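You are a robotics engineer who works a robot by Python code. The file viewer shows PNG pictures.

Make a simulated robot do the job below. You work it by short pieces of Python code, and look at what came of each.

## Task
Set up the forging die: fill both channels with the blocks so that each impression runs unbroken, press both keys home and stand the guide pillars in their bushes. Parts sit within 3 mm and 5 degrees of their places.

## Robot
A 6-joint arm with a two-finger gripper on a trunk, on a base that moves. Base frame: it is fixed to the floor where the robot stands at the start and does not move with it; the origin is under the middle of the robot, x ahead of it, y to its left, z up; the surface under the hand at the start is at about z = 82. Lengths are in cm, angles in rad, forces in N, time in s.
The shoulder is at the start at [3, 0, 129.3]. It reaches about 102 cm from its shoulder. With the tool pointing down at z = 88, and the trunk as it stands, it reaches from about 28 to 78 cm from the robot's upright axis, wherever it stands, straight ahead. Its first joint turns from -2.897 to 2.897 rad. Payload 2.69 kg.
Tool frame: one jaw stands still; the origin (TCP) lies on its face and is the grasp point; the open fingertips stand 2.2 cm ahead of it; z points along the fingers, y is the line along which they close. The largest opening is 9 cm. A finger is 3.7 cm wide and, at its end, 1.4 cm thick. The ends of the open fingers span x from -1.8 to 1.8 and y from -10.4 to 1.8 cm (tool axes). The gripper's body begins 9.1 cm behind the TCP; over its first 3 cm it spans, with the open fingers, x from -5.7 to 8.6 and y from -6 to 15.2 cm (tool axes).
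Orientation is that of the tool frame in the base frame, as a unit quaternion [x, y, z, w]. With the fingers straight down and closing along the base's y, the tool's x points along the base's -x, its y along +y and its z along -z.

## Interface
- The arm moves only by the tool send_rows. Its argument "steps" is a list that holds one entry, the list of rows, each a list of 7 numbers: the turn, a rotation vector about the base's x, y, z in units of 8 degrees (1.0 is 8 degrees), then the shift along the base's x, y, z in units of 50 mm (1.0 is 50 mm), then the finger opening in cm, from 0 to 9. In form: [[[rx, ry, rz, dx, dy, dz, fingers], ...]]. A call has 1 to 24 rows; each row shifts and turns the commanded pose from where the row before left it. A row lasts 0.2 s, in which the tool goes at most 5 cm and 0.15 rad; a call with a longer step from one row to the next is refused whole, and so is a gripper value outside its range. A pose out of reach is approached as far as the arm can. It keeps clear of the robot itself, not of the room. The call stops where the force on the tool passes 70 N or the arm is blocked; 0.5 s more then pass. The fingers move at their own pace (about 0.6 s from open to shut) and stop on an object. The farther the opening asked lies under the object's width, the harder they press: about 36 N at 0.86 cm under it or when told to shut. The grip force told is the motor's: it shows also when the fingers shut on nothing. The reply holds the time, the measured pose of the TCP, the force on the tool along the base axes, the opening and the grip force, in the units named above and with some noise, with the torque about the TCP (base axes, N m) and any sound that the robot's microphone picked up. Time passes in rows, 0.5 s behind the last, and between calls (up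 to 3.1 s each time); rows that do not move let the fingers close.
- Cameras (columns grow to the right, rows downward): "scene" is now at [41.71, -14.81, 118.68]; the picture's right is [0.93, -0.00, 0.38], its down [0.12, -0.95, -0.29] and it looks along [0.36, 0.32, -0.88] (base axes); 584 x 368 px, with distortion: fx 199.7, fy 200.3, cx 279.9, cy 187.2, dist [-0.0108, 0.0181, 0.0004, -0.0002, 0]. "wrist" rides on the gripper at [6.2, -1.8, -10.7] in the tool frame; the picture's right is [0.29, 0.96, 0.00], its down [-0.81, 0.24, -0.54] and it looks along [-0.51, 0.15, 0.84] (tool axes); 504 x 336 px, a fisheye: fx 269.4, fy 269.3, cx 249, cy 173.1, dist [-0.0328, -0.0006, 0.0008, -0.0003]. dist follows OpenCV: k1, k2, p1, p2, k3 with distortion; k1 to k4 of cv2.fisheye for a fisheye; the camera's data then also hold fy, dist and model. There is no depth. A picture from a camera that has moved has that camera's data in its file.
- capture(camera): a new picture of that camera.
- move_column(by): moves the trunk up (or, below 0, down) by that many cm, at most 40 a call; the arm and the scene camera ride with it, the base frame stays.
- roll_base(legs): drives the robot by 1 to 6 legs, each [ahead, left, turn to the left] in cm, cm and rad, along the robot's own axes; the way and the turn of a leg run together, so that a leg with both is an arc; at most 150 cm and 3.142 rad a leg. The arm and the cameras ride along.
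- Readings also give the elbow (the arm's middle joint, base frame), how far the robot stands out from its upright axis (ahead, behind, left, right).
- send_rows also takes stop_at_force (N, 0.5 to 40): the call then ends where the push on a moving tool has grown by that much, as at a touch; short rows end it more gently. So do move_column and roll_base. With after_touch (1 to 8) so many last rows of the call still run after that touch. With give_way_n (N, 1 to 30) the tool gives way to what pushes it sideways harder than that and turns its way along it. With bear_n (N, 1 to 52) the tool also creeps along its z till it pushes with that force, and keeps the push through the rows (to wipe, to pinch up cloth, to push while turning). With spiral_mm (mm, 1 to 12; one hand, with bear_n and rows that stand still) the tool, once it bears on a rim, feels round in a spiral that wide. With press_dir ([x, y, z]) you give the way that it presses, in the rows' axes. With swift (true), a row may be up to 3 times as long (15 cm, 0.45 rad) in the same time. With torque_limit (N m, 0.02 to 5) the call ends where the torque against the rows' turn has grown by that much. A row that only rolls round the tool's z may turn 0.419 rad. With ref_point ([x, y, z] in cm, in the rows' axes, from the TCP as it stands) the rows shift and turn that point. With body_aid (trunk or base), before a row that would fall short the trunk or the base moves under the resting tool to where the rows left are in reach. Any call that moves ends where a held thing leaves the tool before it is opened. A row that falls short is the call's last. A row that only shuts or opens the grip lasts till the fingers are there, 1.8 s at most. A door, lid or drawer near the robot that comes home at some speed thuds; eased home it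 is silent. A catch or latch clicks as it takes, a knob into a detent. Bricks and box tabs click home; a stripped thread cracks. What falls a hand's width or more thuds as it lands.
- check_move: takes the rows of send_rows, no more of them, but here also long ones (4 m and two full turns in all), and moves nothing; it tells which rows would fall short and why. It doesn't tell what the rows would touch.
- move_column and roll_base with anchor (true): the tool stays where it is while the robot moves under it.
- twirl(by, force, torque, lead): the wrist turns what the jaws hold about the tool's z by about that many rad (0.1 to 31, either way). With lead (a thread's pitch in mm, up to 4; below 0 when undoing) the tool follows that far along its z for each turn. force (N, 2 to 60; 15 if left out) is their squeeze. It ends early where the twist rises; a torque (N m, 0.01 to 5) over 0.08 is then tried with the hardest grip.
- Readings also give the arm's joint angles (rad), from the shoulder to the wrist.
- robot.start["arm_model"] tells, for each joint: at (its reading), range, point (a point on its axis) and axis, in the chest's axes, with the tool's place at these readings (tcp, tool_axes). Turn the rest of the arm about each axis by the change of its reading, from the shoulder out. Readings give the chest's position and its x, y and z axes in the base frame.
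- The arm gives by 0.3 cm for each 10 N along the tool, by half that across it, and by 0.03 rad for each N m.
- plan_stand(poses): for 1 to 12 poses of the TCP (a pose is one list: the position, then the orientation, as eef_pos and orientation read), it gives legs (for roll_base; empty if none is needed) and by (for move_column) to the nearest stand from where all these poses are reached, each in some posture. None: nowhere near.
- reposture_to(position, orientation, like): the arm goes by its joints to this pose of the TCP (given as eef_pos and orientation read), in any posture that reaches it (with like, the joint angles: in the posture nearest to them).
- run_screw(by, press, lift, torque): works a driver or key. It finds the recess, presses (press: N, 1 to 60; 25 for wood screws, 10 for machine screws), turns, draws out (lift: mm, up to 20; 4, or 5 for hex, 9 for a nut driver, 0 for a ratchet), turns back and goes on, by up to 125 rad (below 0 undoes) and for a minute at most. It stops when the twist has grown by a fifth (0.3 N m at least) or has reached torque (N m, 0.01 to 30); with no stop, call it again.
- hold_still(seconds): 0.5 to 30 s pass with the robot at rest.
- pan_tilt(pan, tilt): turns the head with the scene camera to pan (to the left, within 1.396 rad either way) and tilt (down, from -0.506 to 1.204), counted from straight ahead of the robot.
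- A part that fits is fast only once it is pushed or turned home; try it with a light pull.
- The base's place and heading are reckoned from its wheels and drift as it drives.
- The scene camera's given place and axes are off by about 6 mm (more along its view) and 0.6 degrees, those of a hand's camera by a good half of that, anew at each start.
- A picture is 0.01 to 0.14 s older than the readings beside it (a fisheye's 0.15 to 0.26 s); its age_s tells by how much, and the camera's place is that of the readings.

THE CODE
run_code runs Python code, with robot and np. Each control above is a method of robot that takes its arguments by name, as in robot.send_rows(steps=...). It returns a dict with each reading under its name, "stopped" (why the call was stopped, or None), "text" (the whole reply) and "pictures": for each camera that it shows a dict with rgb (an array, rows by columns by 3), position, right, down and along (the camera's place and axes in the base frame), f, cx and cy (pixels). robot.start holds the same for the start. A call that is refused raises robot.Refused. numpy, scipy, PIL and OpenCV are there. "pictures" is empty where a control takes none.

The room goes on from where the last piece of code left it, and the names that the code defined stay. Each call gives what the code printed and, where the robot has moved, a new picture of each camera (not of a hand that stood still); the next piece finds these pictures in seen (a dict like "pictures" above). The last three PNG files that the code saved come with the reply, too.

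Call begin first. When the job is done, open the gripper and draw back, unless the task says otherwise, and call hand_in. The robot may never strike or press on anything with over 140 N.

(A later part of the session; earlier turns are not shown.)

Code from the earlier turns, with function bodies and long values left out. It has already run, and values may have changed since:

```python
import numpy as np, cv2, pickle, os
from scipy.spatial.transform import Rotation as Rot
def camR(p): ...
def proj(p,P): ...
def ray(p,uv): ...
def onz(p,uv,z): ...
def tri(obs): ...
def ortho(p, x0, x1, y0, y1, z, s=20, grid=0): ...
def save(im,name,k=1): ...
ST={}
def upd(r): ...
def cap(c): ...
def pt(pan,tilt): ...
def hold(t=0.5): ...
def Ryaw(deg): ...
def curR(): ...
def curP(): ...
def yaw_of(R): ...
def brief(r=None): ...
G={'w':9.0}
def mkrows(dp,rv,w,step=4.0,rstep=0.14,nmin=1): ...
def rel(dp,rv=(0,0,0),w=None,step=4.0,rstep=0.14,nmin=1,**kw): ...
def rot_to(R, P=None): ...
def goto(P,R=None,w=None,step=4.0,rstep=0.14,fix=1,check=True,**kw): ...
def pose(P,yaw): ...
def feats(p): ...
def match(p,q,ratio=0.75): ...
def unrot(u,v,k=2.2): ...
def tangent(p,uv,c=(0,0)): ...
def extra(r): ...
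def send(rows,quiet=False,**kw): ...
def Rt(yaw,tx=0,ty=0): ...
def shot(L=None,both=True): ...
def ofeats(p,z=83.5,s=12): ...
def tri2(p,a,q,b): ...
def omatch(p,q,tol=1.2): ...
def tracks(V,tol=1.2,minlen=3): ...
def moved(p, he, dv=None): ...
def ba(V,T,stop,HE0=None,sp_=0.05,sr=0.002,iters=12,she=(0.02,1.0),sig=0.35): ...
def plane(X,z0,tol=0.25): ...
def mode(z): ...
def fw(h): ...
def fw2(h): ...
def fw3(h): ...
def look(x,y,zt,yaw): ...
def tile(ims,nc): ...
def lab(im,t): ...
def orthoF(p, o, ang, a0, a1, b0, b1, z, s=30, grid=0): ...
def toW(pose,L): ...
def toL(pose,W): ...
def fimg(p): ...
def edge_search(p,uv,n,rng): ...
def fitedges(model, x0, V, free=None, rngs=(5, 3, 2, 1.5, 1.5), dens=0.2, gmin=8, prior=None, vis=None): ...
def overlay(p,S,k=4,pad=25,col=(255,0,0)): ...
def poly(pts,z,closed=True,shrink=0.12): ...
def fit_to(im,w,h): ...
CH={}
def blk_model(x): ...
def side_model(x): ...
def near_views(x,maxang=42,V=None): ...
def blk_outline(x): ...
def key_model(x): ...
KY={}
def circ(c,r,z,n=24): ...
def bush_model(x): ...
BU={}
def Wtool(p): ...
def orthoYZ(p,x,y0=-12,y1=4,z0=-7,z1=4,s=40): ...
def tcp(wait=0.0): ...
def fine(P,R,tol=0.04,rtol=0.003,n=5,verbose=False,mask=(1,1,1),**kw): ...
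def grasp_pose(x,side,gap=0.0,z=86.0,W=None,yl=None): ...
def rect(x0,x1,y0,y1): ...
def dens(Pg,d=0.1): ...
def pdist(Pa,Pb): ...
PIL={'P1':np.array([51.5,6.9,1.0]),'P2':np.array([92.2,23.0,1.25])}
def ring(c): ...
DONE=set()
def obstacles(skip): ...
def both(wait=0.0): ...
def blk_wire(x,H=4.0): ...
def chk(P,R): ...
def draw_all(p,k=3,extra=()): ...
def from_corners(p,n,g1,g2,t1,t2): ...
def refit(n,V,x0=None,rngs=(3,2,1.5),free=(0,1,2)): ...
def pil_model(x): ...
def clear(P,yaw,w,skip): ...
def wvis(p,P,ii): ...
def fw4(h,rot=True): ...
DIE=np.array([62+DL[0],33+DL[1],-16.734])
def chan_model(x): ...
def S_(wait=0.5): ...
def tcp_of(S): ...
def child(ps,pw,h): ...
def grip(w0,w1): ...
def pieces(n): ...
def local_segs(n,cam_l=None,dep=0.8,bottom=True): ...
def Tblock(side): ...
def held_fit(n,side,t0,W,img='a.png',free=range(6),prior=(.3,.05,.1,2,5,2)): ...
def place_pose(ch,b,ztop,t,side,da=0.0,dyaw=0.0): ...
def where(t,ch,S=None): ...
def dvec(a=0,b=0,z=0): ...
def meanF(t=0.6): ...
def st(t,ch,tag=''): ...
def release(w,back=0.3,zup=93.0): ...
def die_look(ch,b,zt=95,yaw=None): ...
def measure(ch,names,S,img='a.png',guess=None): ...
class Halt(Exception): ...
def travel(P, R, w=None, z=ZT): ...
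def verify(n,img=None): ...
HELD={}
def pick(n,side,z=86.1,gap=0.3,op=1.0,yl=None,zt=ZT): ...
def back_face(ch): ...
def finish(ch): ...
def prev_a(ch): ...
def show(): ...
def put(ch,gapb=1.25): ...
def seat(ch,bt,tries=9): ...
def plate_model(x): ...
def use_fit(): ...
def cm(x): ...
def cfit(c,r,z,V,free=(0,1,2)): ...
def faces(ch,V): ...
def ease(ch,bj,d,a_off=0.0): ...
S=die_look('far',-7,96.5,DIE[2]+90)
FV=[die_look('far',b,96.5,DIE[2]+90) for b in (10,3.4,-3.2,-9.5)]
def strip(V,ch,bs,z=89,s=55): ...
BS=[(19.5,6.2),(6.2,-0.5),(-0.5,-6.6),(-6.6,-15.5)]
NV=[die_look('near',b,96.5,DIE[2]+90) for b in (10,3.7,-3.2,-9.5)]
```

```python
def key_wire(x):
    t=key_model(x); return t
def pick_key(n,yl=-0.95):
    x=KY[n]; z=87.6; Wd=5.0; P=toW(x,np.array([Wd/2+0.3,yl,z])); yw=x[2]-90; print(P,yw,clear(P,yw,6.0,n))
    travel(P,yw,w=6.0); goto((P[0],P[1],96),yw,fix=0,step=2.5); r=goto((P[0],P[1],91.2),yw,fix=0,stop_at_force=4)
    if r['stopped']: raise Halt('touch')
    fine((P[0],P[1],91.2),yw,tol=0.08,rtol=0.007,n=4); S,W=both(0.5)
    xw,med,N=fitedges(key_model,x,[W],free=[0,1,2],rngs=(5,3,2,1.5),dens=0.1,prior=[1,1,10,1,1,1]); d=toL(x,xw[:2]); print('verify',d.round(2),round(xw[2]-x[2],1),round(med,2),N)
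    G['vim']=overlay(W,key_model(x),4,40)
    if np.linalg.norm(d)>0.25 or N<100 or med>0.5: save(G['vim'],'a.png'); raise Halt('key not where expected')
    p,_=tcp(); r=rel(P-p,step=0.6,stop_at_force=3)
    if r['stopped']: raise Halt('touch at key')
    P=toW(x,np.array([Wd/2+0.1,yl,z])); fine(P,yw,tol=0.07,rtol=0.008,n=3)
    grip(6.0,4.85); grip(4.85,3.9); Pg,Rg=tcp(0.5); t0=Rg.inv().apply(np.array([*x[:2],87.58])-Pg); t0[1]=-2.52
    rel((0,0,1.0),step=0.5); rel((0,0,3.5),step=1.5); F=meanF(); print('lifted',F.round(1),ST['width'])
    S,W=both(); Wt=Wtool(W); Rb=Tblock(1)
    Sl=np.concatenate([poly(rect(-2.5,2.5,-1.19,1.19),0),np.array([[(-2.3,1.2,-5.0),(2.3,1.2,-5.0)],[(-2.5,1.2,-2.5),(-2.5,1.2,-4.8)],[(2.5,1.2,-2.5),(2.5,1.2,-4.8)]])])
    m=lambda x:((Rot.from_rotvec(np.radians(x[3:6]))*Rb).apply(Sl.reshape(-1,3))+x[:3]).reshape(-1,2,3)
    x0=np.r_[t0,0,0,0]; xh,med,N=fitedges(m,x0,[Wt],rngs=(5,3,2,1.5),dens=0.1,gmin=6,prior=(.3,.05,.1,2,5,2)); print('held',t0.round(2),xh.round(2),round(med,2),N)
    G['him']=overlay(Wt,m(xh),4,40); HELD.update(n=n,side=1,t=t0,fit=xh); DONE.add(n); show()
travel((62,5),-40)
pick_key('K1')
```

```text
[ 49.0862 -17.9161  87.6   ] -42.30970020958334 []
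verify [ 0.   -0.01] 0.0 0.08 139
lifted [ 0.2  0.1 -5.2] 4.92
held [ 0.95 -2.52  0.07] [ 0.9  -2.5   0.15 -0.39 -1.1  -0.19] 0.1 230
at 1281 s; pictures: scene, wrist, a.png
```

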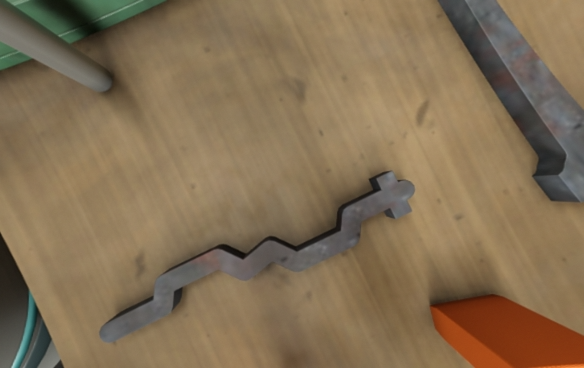

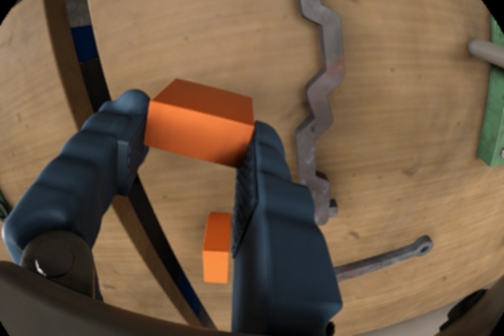

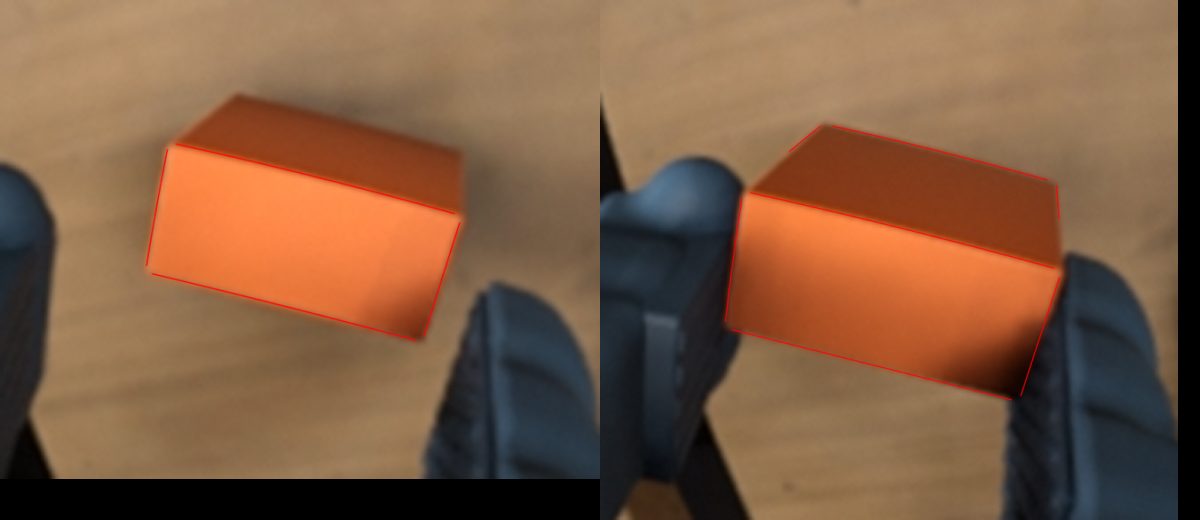

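```python
def put_key(ch,bk=-11.32):
    t=HELD['t'].copy(); t[0]=0.5*(t[0]+HELD['fit'][0]); HELD['t']=t
    Pp,Rp=place_pose(ch,bk,95.1,t,1)
    travel((64,5),-80,z=102); travel(Pp,Rp,z=102); goto(Pp,Rp,fix=0,step=1.5); print(fine(Pp,Rp,tol=0.05,rtol=0.005,n=7)); c,F=st(t,ch,'above')
    for zt in (93.6,92.4,91.0):
        r=rel(dvec(-c[0],bk-c[1],zt-c[2]),step=0.25,stop_at_force=7); c,F=st(t,ch,'down')
        if r['stopped']: break
    S,W=both(); save(W['rgb'][20:220,80:330],'a.png',4)
put_key('near')
```

```text
(array([0.015 , 0.0041, 0.013 ]), array([ 0.0006, -0.0013,  0.0002]))
above a,b,z [ -0.01 -11.33  95.1 ] F [ 0.1 -0.  -5. ] T [-0.1, -0.1, 0.02] w 4.92
down a,b,z [ -0.03 -11.38  93.58] F [-0.1 -0.1 -5. ] T [-0.06, -0.12, 0.02] w 4.92
down a,b,z [  0.04 -11.32  92.46] F [ 0.2  0.5 -5.2] T [-0.08, -0.11, 0.04] w 4.92
down a,b,z [ -0.03 -11.3   91.02] F [ 0.2  0.  -4.9] T [-0.05, -0.11, 0.0] w 4.92
at 1297 s; pictures: scene, wrist, a.png
```

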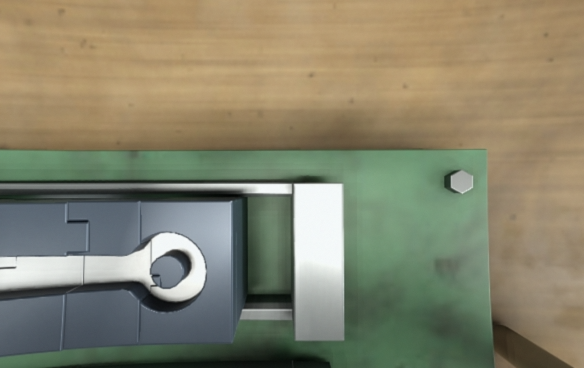

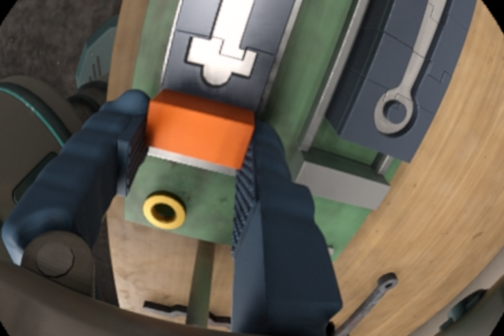

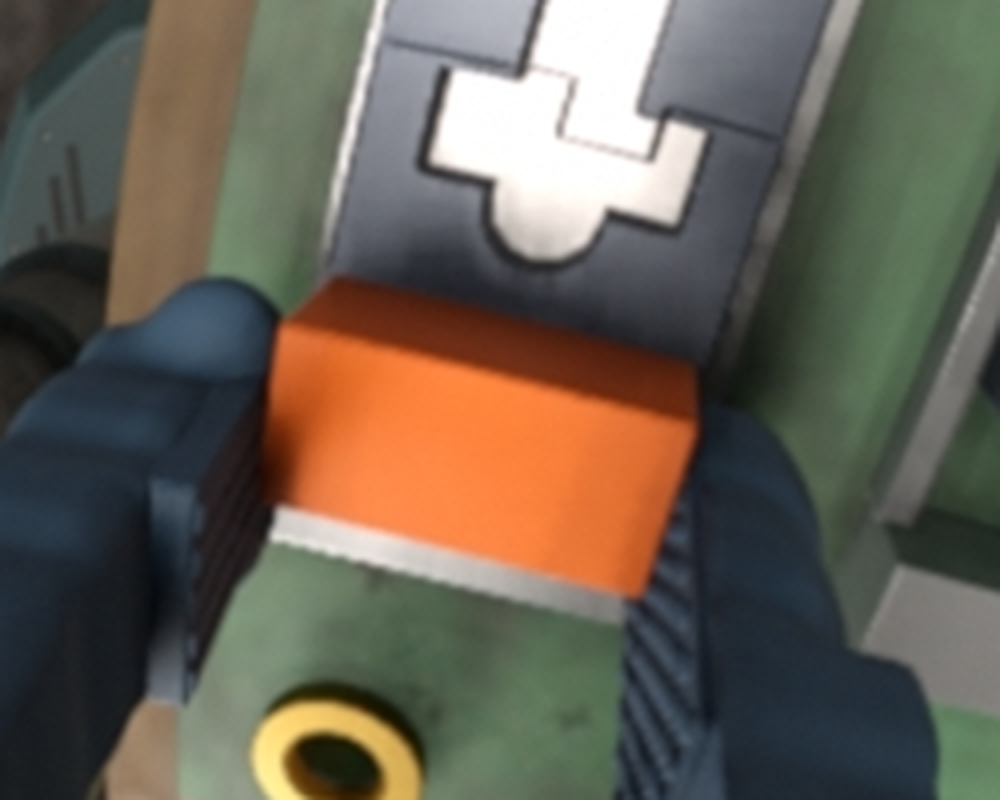

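```python
def press_key(ch,bk=-11.31):
    t=HELD['t']; c=where(t,ch)
    r=rel(dvec(-c[0],bk-c[1],-0.6),step=0.08,stop_at_force=5); c,F=st(t,ch,'touch')
    r=send([[0,0,0,0,0,0,G['w']]]*10,bear_n=15); print(ST['ft_force']); c,F=st(t,ch,'pressed')
    return c
c=press_key('near')
```

```text
> heard: snap
   > stopped in row 8: the force on the tool changed by as much as was asked; the commanded pose now lies on the row's line, as far along as the tool got
touch a,b,z [ -0.03 -11.4   90.6 ] F [ 1.6 -2.4 -6.1] T [-0.03, -0.11, 0.03] w 4.92
[-2.4, -3.3, 10.6]
pressed a,b,z [ -0.02 -11.4   90.61] F [-1.4 -3.3 11.8] T [-0.01, -0.07, 0.01] w 4.92
at 1303 s; pictures: scene, wrist
```

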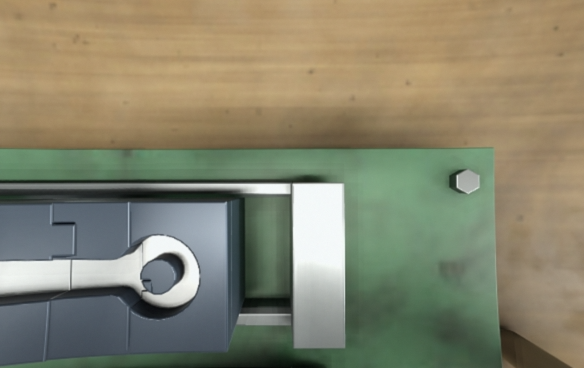

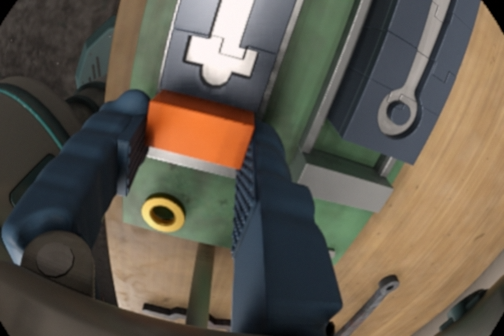

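```python
def pull_test(t,ch):
    for k in range(4):
        F=meanF()
        if F[2]<-10: break
        rel((0,0,min(0.3,(F[2]+12)*0.03))); c,F=st(t,ch,'pull')
        if c[2]>G['zseat']+0.25: print('it came up'); return False
    return True
G['zseat']=c[2]; ok=pull_test(HELD['t'],'near'); print(ok)
if ok:
    F=meanF(); rel((0,0,(F[2]+2)*0.03)); st(HELD['t'],'near','eased')
    release(5.9,zup=94.5); rel((0,0,3.5)); HELD.clear()
    S=die_look('near',-9,97.5,DIE[2]+90)
    x,med,N=fitedges(key_model,[*toW(DIE,np.array([CH['near'][1],-11.4])),DIE[2],5,2.37,90.6],[S],free=[0,1,2,5],rngs=(3,2,1.5)); print(toL(DIE,x[:2])-[CH['near'][1],0],x[2]-DIE[2],x[5],med,N)
    save(S['rgb'],'a.png',3)
```

```text
pull a,b,z [ -0.03 -11.4   90.61] F [-0.3 -3.1  2.8] T [0.07, -0.13, 0.06] w 4.92
pull a,b,z [ -0.03 -11.4   90.61] F [ 0.8 -3.  -6. ] T [-0.01, -0.09, 0.01] w 4.92
pull a,b,z [ -0.03 -11.4   90.6 ] F [  1.6  -2.7 -12.1] T [0.0, -0.15, 0.01] w 4.92
True
eased a,b,z [ -0.03 -11.4   90.6 ] F [ 0.8 -2.4 -3.1] T [-0.03, -0.14, -0.01] w 4.92
[ -0.0353 -11.3599] 0.06391690607987854 90.57986351561587 0.07006681052311217 66
at 1321 s; pictures: scene, wrist, a.png
```

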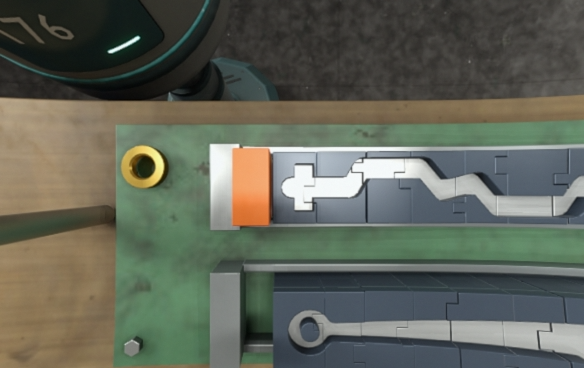

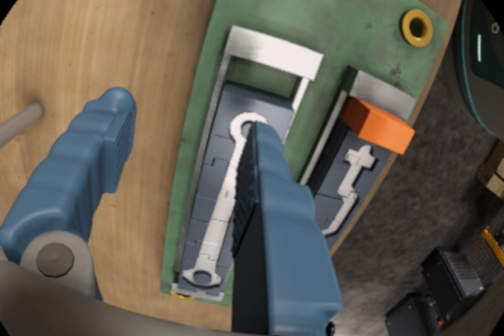

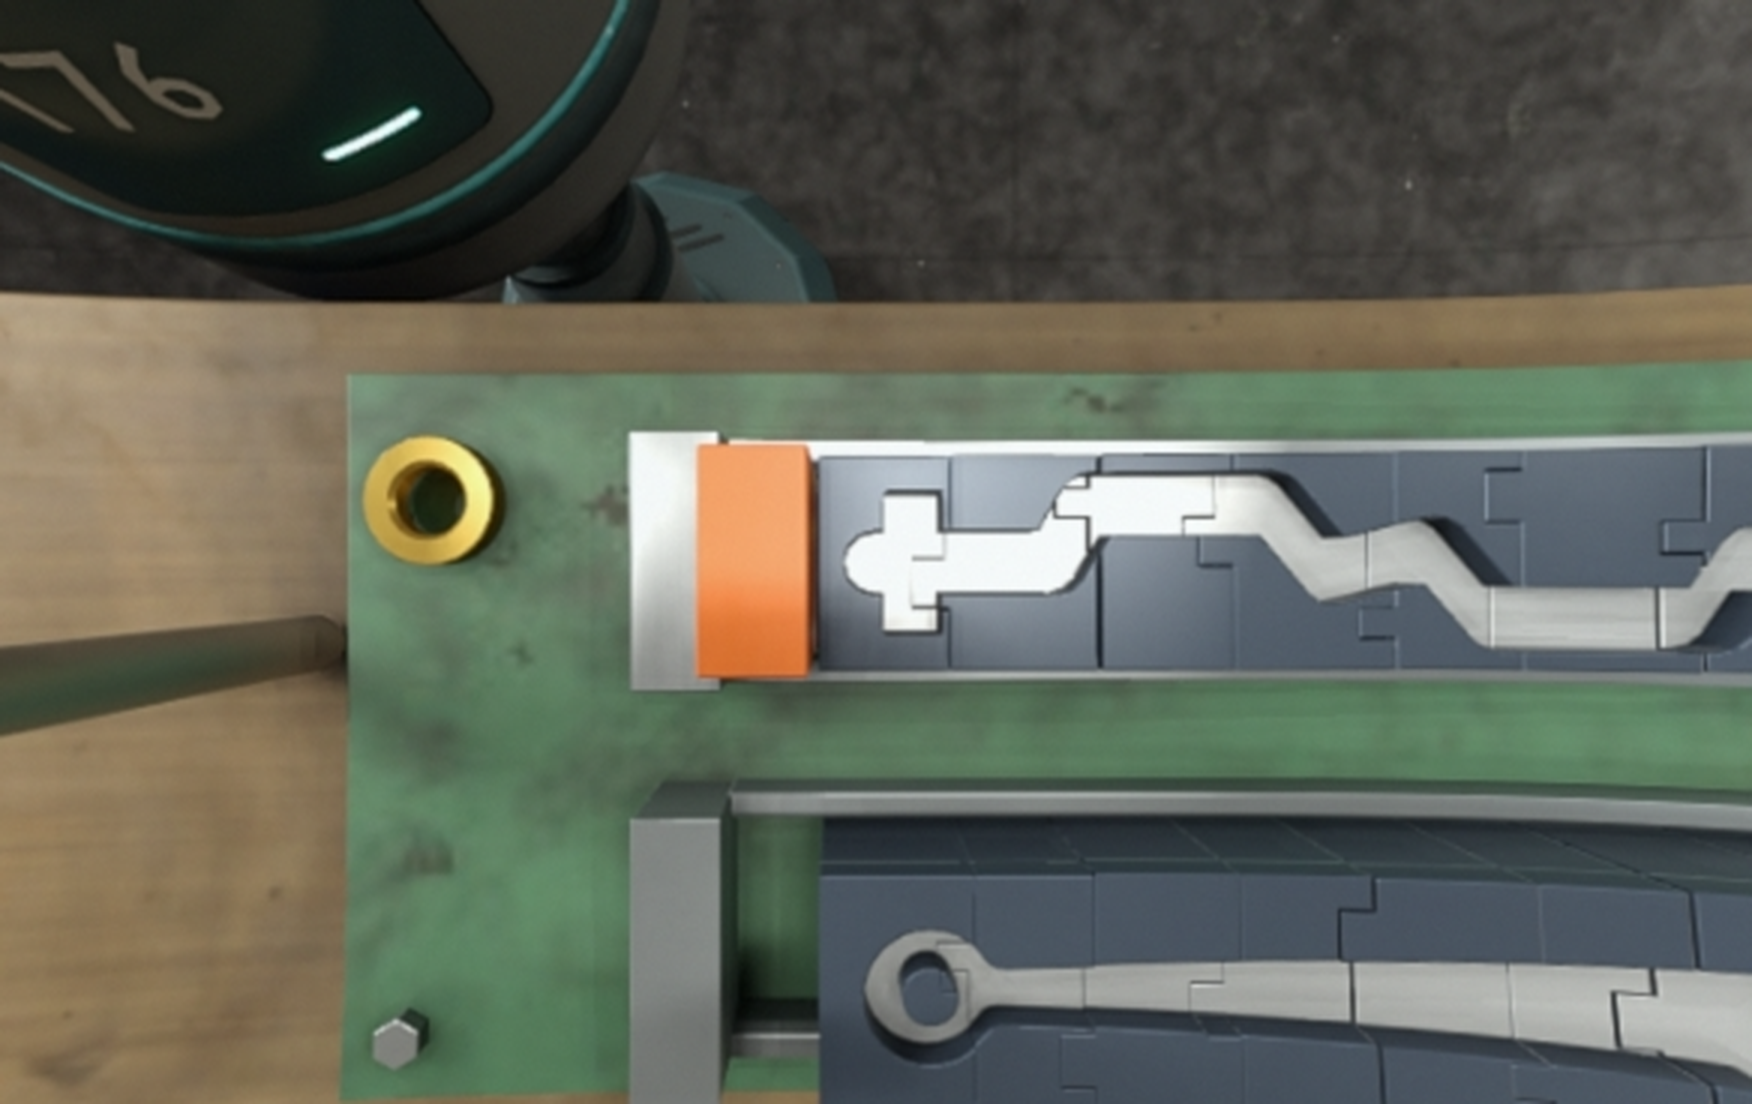

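```python
travel((66,0),-40)
pick_key('K2'); os.replace('a.png','b.png'); put_key('far',-11.34)
```

```text
[ 62.3512 -28.8265  87.6   ] -120.26080131986978 []
verify [ 0.01 -0.02] 0.2 0.09 139
lifted [ 0.2 -0.1 -5.2] 4.96
held [ 1.01 -2.52 -0.  ] [ 0.88 -2.47  0.06  0.03 -0.31 -0.41] 0.12 229
(array([0.0265, 0.0032, 0.036 ]), array([0.0015, 0.002 , 0.0029]))
above a,b,z [ -0.01 -11.34  95.09] F [ 0.3 -0.1 -5.3] T [-0.08, -0.1, -0.02] w 4.96
down a,b,z [  0.01 -11.36  93.63] F [-0.2 -0.  -4.6] T [-0.09, -0.1, -0.03] w 4.96
down a,b,z [ -0.02 -11.37  92.4 ] F [-0.4 -0.  -5.1] T [-0.05, -0.1, 0.01] w 4.96
down a,b,z [  0.1  -11.42  90.99] F [ 0.  -0.1 -5.2] T [-0.08, -0.12, 0.0] w 4.96
at 1357 s; pictures: scene, wrist, b.png, a.png
```

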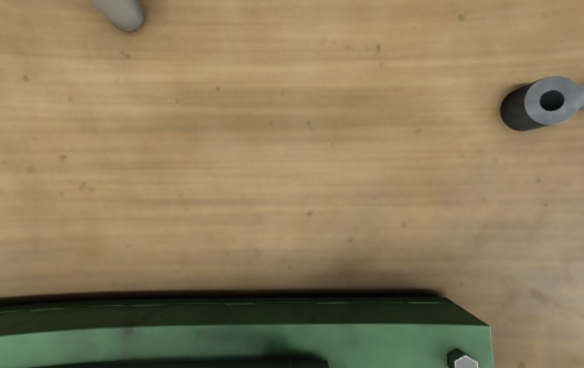

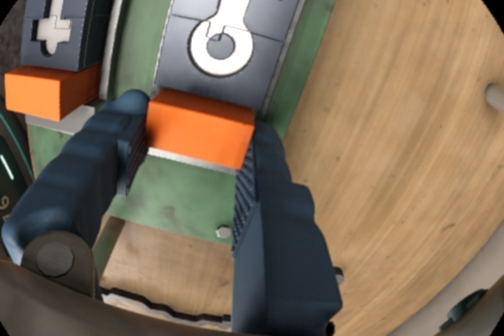

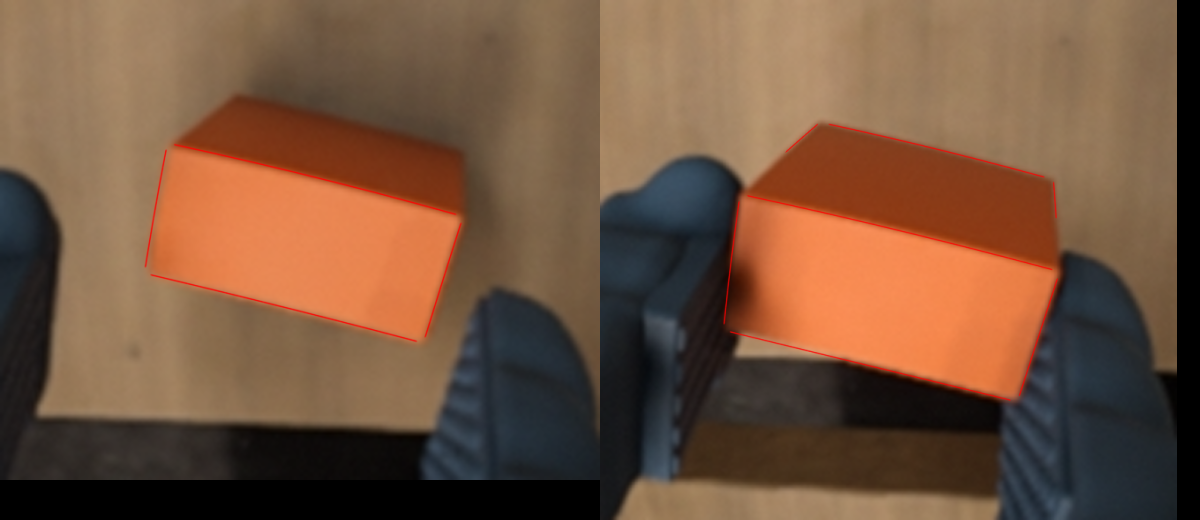

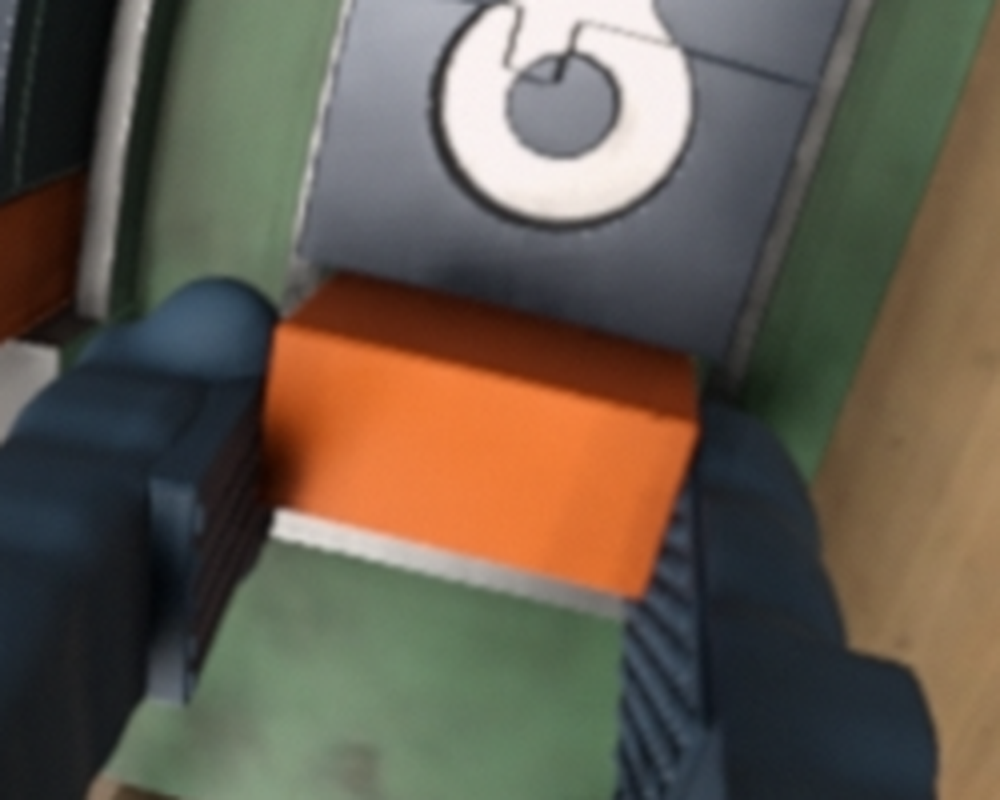

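```python
c=press_key('far',-11.38); G['zseat']=c[2]; ok=pull_test(HELD['t'],'far'); print(ok)
if ok:
    F=meanF(); rel((0,0,(F[2]+2)*0.03)); st(HELD['t'],'far','eased')
    release(5.9,zup=94.5); rel((0,0,3.5)); HELD.clear()
    S=die_look('far',-9,97.5,DIE[2]+90)
    x,med,N=fitedges(key_model,[*toW(DIE,np.array([CH['far'][1],-11.4])),DIE[2],5,2.37,90.6],[S],free=[0,1,2,5],rngs=(3,2,1.5)); print(toL(DIE,x[:2])-[CH['far'][1],0],x[2]-DIE[2],x[5],med,N)
    save(S['rgb'],'a.png',3)
```

```text
> heard: snap
   > stopped in row 8: the force on the tool changed by as much as was asked; the commanded pose now lies on the row's line, as far along as the tool got
touch a,b,z [ -0.02 -11.39  90.61] F [ 1.1 -2.1 -5.3] T [-0.02, -0.05, 0.03] w 4.96
[-3.0, -3.1, 10.0]
pressed a,b,z [ -0.02 -11.39  90.6 ] F [-2.  -3.  10.4] T [-0.07, 0.07, 0.1] w 4.96
pull a,b,z [ -0.02 -11.39  90.61] F [-0.7 -3.1  2.4] T [-0.07, -0.05, -0.03] w 4.96
pull a,b,z [ -0.02 -11.39  90.61] F [ 0.4 -2.6 -5.7] T [-0.04, -0.01, 0.04] w 4.96
pull a,b,z [ -0.03 -11.4   90.61] F [  3.8  -2.5 -11.6] T [-0.07, -0.09, 0.0] w 4.96
True
eased a,b,z [ -0.02 -11.39  90.61] F [ 0.9 -2.3 -3.1] T [-0.1, -0.03, -0.01] w 4.96
[  0.0102 -11.3755] 0.1120695473224167 90.53060463813684 0.23967527198055016 66
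at 1380 s; pictures: scene, wrist, a.png
```

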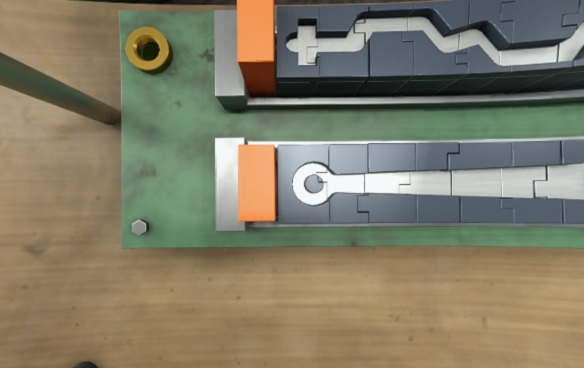

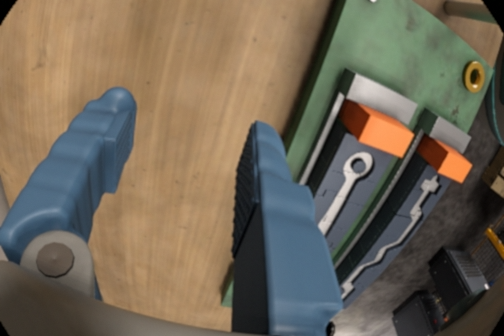

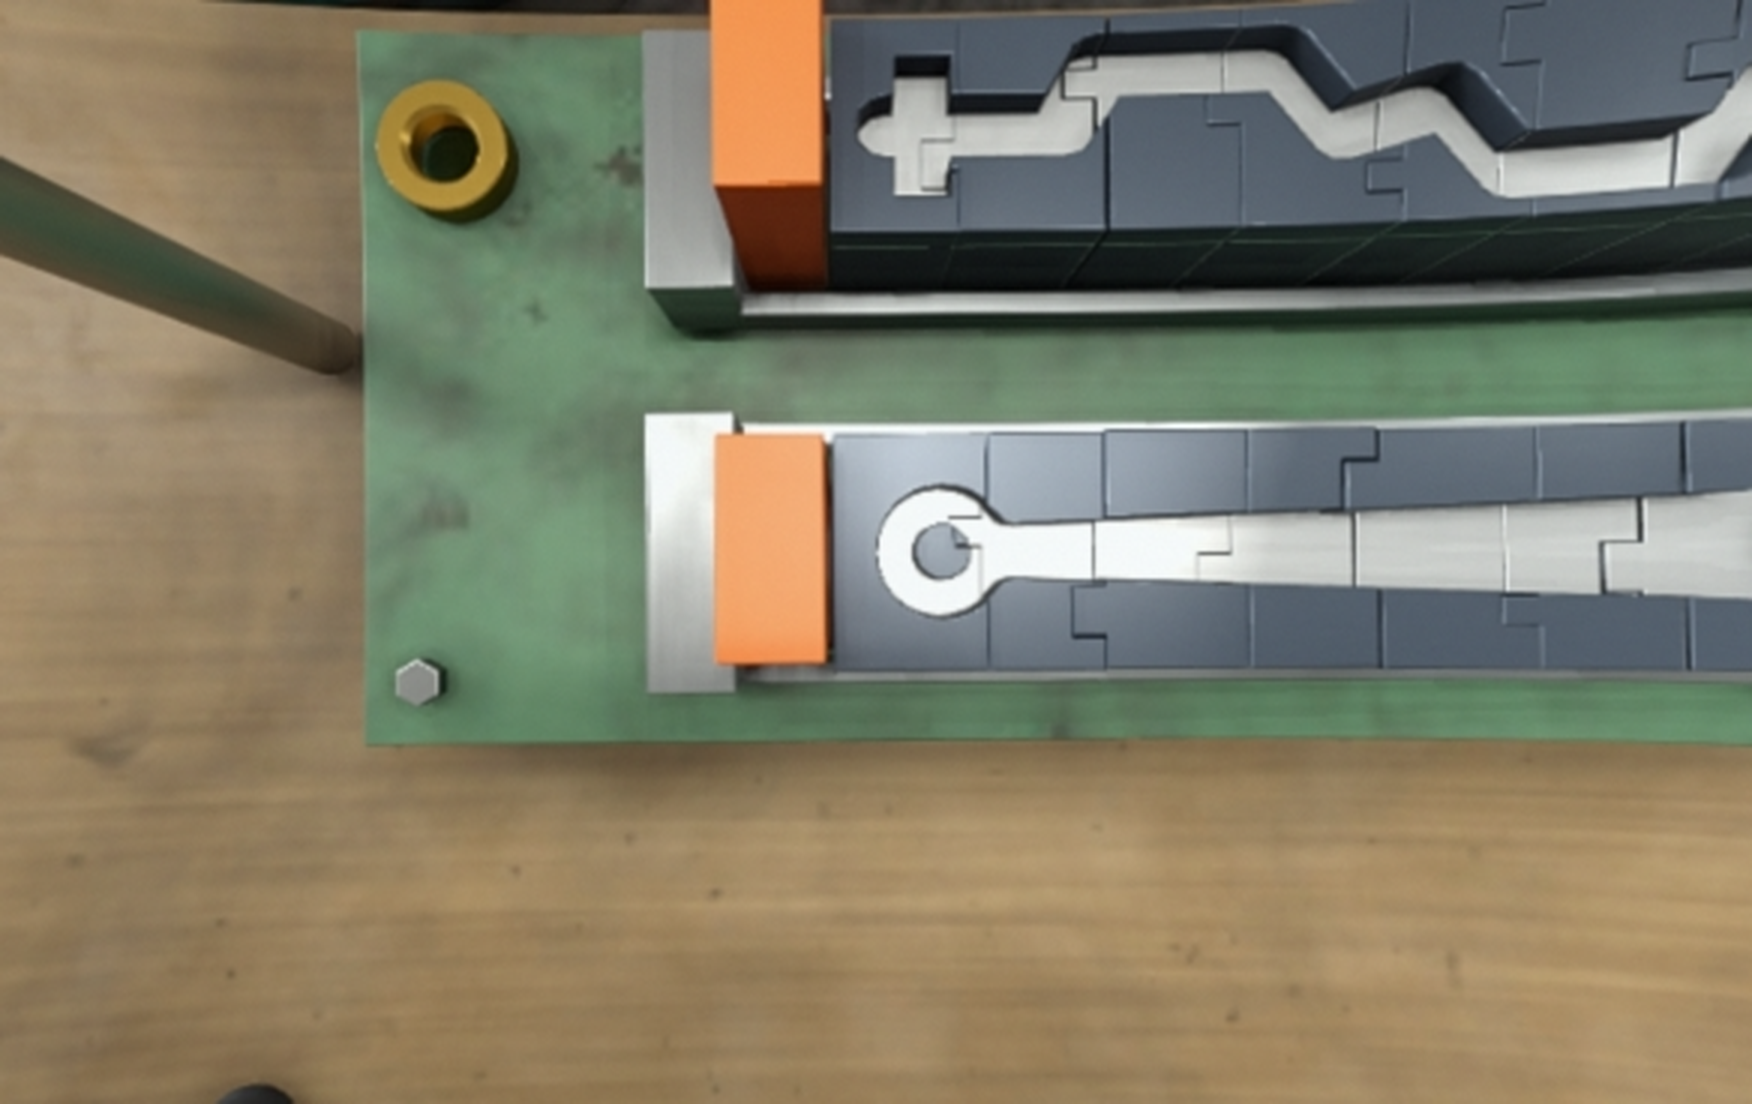

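```python
PV={}
travel((75,25),0,z=100)
PV['P2']=[look(92.2+dx,22.9+dy,99,yw) for dx,dy,yw in ((0,0,-90),(-7,0,-90),(0,7,-90),(-3,-7,-90))]
travel((66,12),0,z=100)
PV['P1']=[look(51.35+dx,6.7+dy,99,yw) for dx,dy,yw in ((0,0,80),(7,0,80),(0,-7,80),(2,7,80))]
BV=[look(48.8+dx,14.2+dy,99,80) for dx,dy in ((0,0),(3,2))]
def pil_fit(c,V,z0=83.5,z1=91.5):
    V=[p for p in V if np.linalg.norm(p['position'][:2]-c[:2])>3]
    def m(x):
        S=[]
        for p in V:
            d=x[:2]-p['position'][:2]; D=np.linalg.norm(d); d=d/D; n=np.array([-d[1],d[0]]); r=x[2]; s=r/D; co=np.sqrt(1-s*s)
            for sg in (1,-1):
                q=x[:2]+r*(sg*n*co-d*s); S.append([(*q,z0),(*q,z1)])
        return np.array(S)
    ids={id(p):k for k,p in enumerate(V)}
    x,med,N=fitedges(m,c,V,rngs=(4,3,2,1.5),vis=lambda p,P,ii:ii//2==ids[id(p)],gmin=5)
    return x,med,N,[overlay(p,m(x)[2*k:2*k+2],4,30) for k,p in enumerate(V)]
ims=[]
for n in ('P1','P2'):
    x,med,N,im=pil_fit(PIL[n],PV[n]); print(n,x,med,N); PIL[n]=x
    ims+=[fit_to(overlay(PV[n][0],circ(x,x[2],92.7),8,20),450,450)]+[fit_to(i,450,450) for i in im]
save(tile(ims,4),'a.png')
x,med,N=fitedges(bush_model,BU['near'],BV,free=[0,1,2,3],rngs=(3,2,1.5)); print(x,BU['near'])
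```

```text
P1 [51.4072  6.7078  0.9885] 0.12204719518391827 229
P2 [92.1943 22.7663  1.2384] 0.15024566731852163 239
[48.8141 14.2237  1.8791  1.1539 85.7879] [48.8214 14.217   1.8807  1.1579 85.7879]
at 1407 s; pictures: scene, wrist, a.png
```

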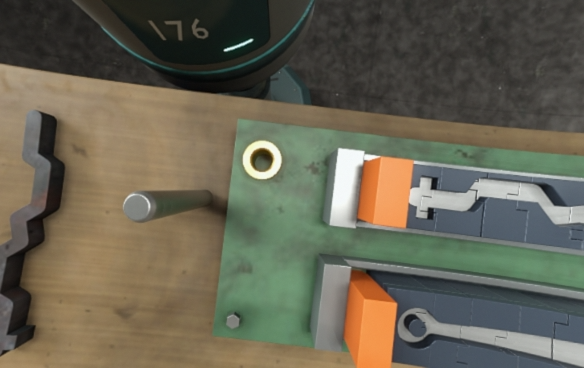

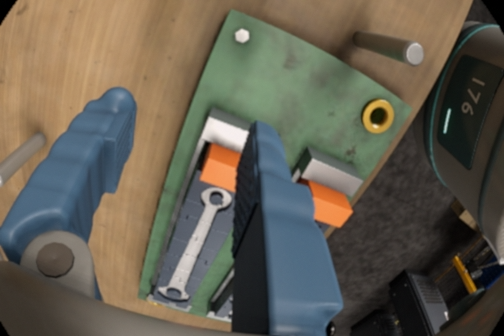

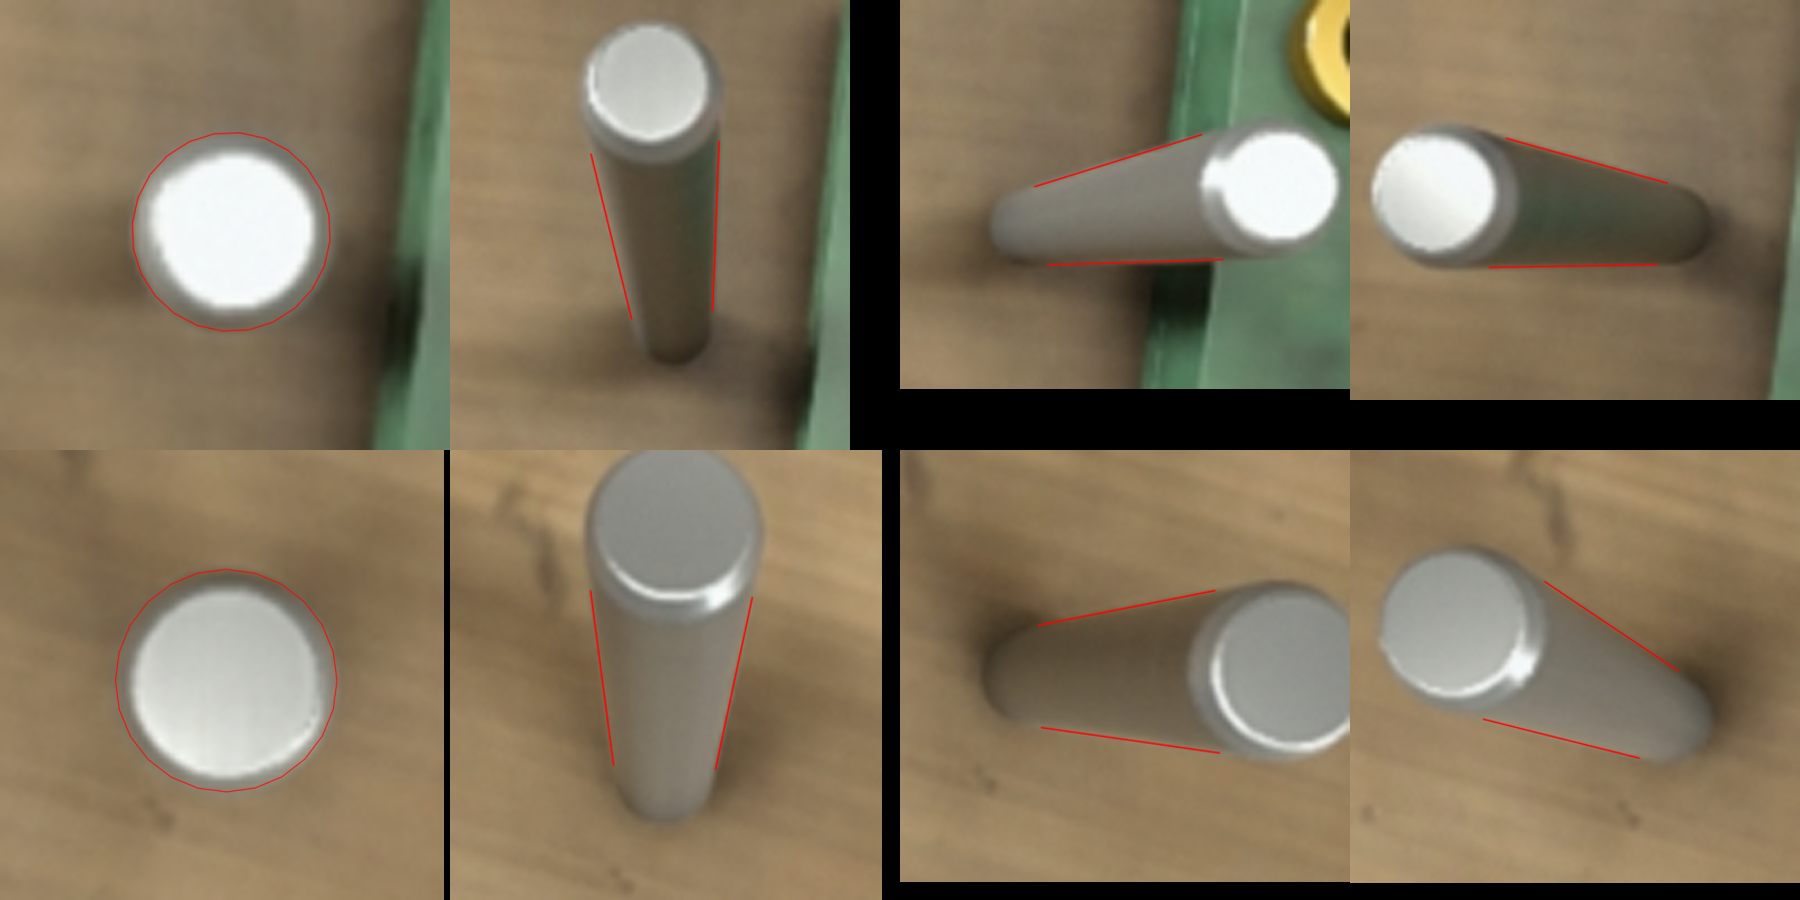

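```python
travel((62,10),-10,z=104); travel((60,8),-90,z=104)
r=upd(robot.move_column(by=19,anchor=True)); brief(); print(ST['chest position'])
def pil_segs(p,c,r,z0,z1):
    d=c[:2]-p['position'][:2]; D=np.linalg.norm(d); d=d/D; n=np.array([-d[1],d[0]]); s=r/D; co=np.sqrt(1-s*s)
    return np.array([[(*(c[:2]+r*(sg*n*co-d*s)),z0),(*(c[:2]+r*(sg*n*co-d*s)),z1)] for sg in (1,-1)])
def over_pillar(n,yw):
    c=PIL[n]; R=Ryaw(yw); ty=R.as_matrix()[:,1]; P=np.array([*(c[:2]+ty[:2]*(c[2]+0.5)),96.5])
    travel(P,yw,w=2*c[2]+1.6,z=101); goto(P,yw,fix=0,step=1.5); print(fine(P,yw,tol=0.08,rtol=0.006,n=4))
    S,W=both(0.5); sg=np.concatenate([circ(c,c[2]-0.2,93.0),pil_segs(W,c,c[2],82.3,92.6)]); save(overlay(W,sg,6,45),'a.png')
over_pillar('P1',-90)
for z in (95,90.5): print(chk((BU['near'][0]+1,BU['near'][1],z),-90))
```

```text
t 1417.3 pos [59.89, 7.9, 103.91] yaw -89.84 z-axis [-0.006 -0.    -1.   ] F [-0.4, 0.5, 0.8] T [0.01, -0.01, -0.01] w 5.89 g 0.0  
[17.59, 10.28, 133.28]
(array([ 0.0614, -0.0202, -0.0444]), array([-0.0007, -0.0007, -0.0018]))
every row is in reach
every row is in reach
at 1421 s; pictures: scene, wrist, a.png
```

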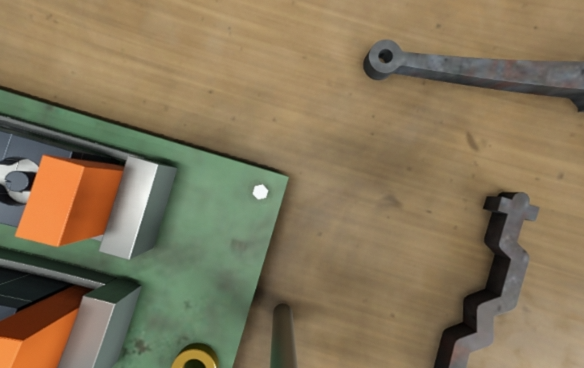

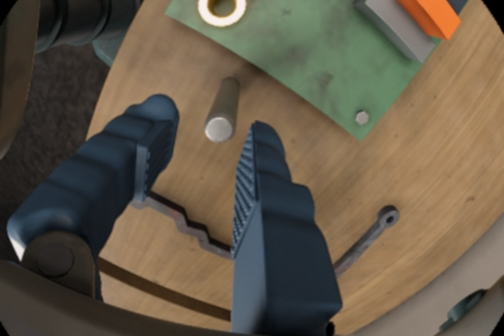

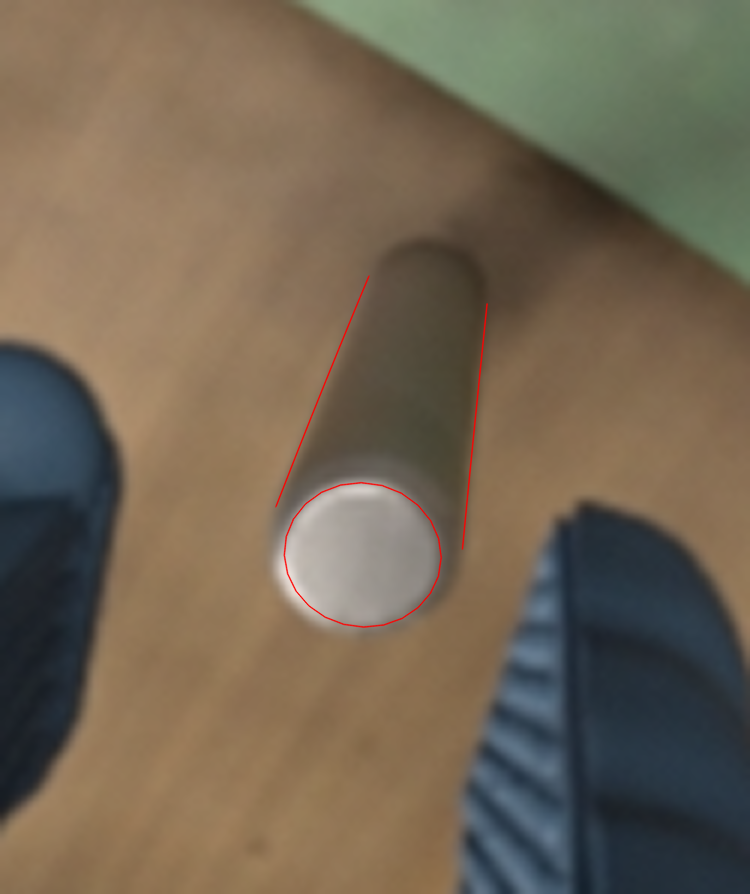

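```python
def held_pillar(t,r,W,img='a.png'):
    # t: top centre in the tool frame; fit x, y of the top and the two tilts
    Wt=Wtool(W)
    def m(x):
        Rr=Rot.from_rotvec(np.radians([x[2],x[3],0])); top=np.array([x[0],x[1],t[2]]); cam=Rr.inv().apply(Wt['position']-top)
        sg=pil_segs({'position':cam},np.zeros(2),r,0.5,10.5); a0=np.arctan2(cam[1],cam[0]); a=a0+np.linspace(-1.0,1.0,9)
        S=np.concatenate([sg,circ((0,0),r-0.2,0,16),poly(np.c_[r*np.cos(a),r*np.sin(a)],10.7,closed=False,shrink=0)])
        return (Rr.apply(S.reshape(-1,3))+top).reshape(-1,2,3)
    x,med,N=fitedges(m,[t[0],t[1],0,0],[Wt],rngs=(4,3,2,1.5),dens=0.15,gmin=5,prior=[.3,.1,2,3])
    print('held pillar: top',x[:2].round(2),'tilt deg',x[2:].round(2),'med %.2f'%med,N); save(overlay(Wt,m(x),6,35),img); return x
def grab_pillar(n,yw):
    c=PIL[n]; r_=round(c[2]*4)/4; R=Ryaw(yw); ty=R.as_matrix()[:,1]; w=2*r_+1.6
    P=np.array([*(c[:2]+ty[:2]*(r_+0.45)),90.0]); p,_=tcp(); r=rel(P-p,step=0.6,stop_at_force=3)
    if r['stopped']: raise Halt('touch')
    P=np.array([*(c[:2]+ty[:2]*(r_+0.13)),90.0]); print(fine(P,yw,tol=0.07,rtol=0.004,n=6))
    grip(w,2*r_+0.4); grip(2*r_+0.4,2*r_-0.15); grip(2*r_-0.15,2*r_-1.0); brief()
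    Pg,Rg=tcp(0.5); t=Rg.inv().apply(np.array([*c[:2],93.0])-Pg); t[1]=-r_; ax=Rg.inv().apply([0,0,-1.]); print('t',t.round(2),'axis in tool',ax.round(4))
    rel((0,0,1.0),step=0.5); rel((0,0,4.2),step=1.5); print(meanF(),ST['width'])
    S,W=both(); x=held_pillar(t,r_,W); HELD.update(n=n,t=t,fit=x,r=r_,ax=ax); DONE.add(n)
grab_pillar('P1',-90)
```

```text
(array([0.0429, 0.0294, 0.0156]), array([-0.0011, -0.0007, -0.002 ]))
t 1431.1 pos [52.4, 6.67, 89.87] yaw -90.49 z-axis [-0.004 -0.004 -1.   ] F [-0.5, 0.7, -0.1] T [0.05, 0.03, 0.02] w 1.88 g 28.1  
   | mean force: [-0.33, -0.15, 0.01]
t [-0.01 -1.   -3.03] axis in tool [0.0052 0.0033 1.    ]
[-0.0968  0.044  -2.64  ] 1.88
held pillar: top [-0.01 -0.9 ] tilt deg [0.26 0.33] med 0.23 179
at 1434 s; pictures: scene, wrist, a.png
```

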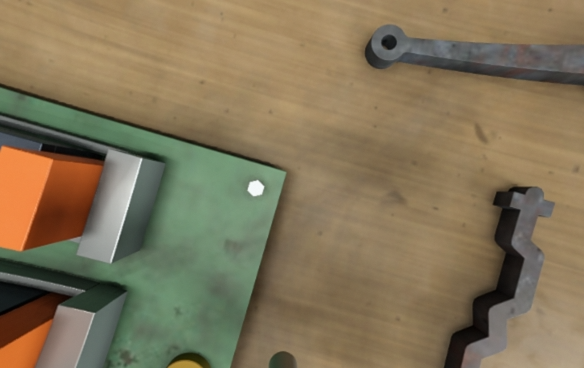

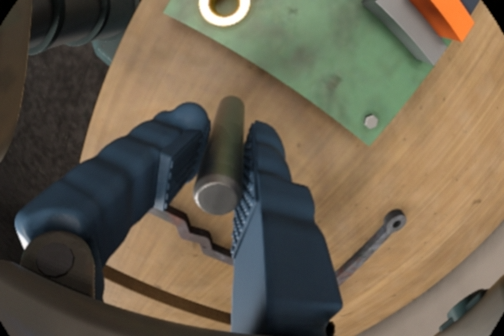

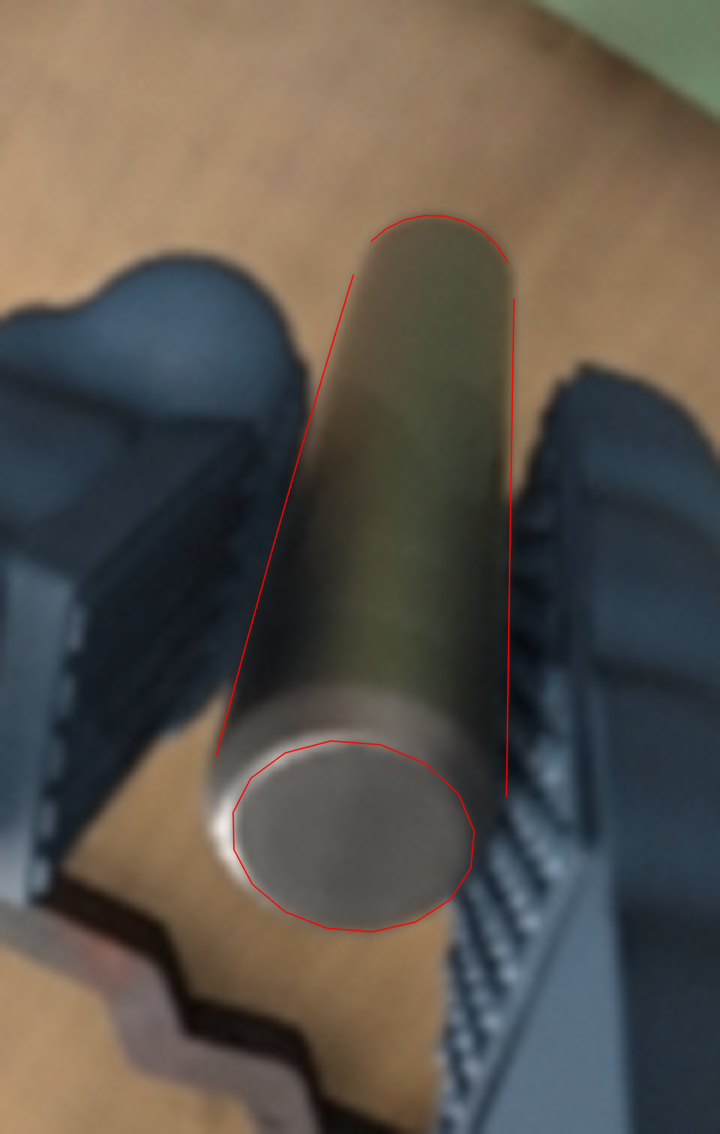

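```python
def pil_tip():
    x=HELD['fit']; Rr=Rot.from_rotvec(np.radians([x[2],x[3],0])); return np.array([x[0],x[1],HELD['t'][2]])+Rr.apply([0,0,11.0]),Rr
def pst(bn,tag):
    tip,Rr=pil_tip(); r=hold(0.6); F=np.array(eval([l for l in r['text'].split('\n') if l.startswith('mean force')][0].split(':')[1])); p,R=tcp()
    q=p+R.apply(tip); e=q-[*BU[bn][:2],0]; ax=(R*Rr).apply([0,0,1.]); print(tag,'foot',e.round(2),'lean deg',np.degrees(ax[:2]).round(2),'F',F.round(1),'T',ST['wrist_torque']); return e,F
def put_pillar(bn,yw):
    tip,Rr=pil_tip(); R=Ryaw(yw)*Rr.inv(); P=np.array([*BU[bn][:2],86.4])-R.apply(tip)
    c=curP(); goto((P[0],P[1],max(c[2],P[2]+0.8)),R,fix=0,step=2); goto(P,R,fix=0,stop_at_force=3)
    for k in range(8):
        p,Rn=tcp(); e=np.array([*BU[bn][:2],86.4])-(p+Rn.apply(tip)); rv=(R*Rn.inv()).as_rotvec()
        if np.abs(e[:2]).max()<0.06 and np.abs(rv[:2]).max()<0.005: break
        rel(P-p,rv)
    e,F=pst(bn,'above'); S,W=both(); save(overlay(W,bush_model(BU[bn]),6,45),'a.png')
    for zt in (85.2,84.2,83.3):
        r=rel((-e[0]*0.7,-e[1]*0.7,zt-e[2]),step=0.2,stop_at_force=6); e,F=pst(bn,'down')
        if r['stopped']: break
    return e,F
e,F=put_pillar('near',-90)
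```

```text
above foot [ 0.05  0.01 86.44] lean deg [0.14 0.18] F [ 0.4  0.2 -3. ] T [-0.01, -0.02, -0.01]
   > stopped in row 7: the force on the tool changed by as much as was asked; the commanded pose now lies on the row's line, as far along as the tool got
down foot [-0.05  0.14 85.62] lean deg [0.15 0.14] F [ 0.  -0.3 -2.3] T [0.0, -0.02, -0.05]
at 1439 s; pictures: scene, wrist, a.png
```

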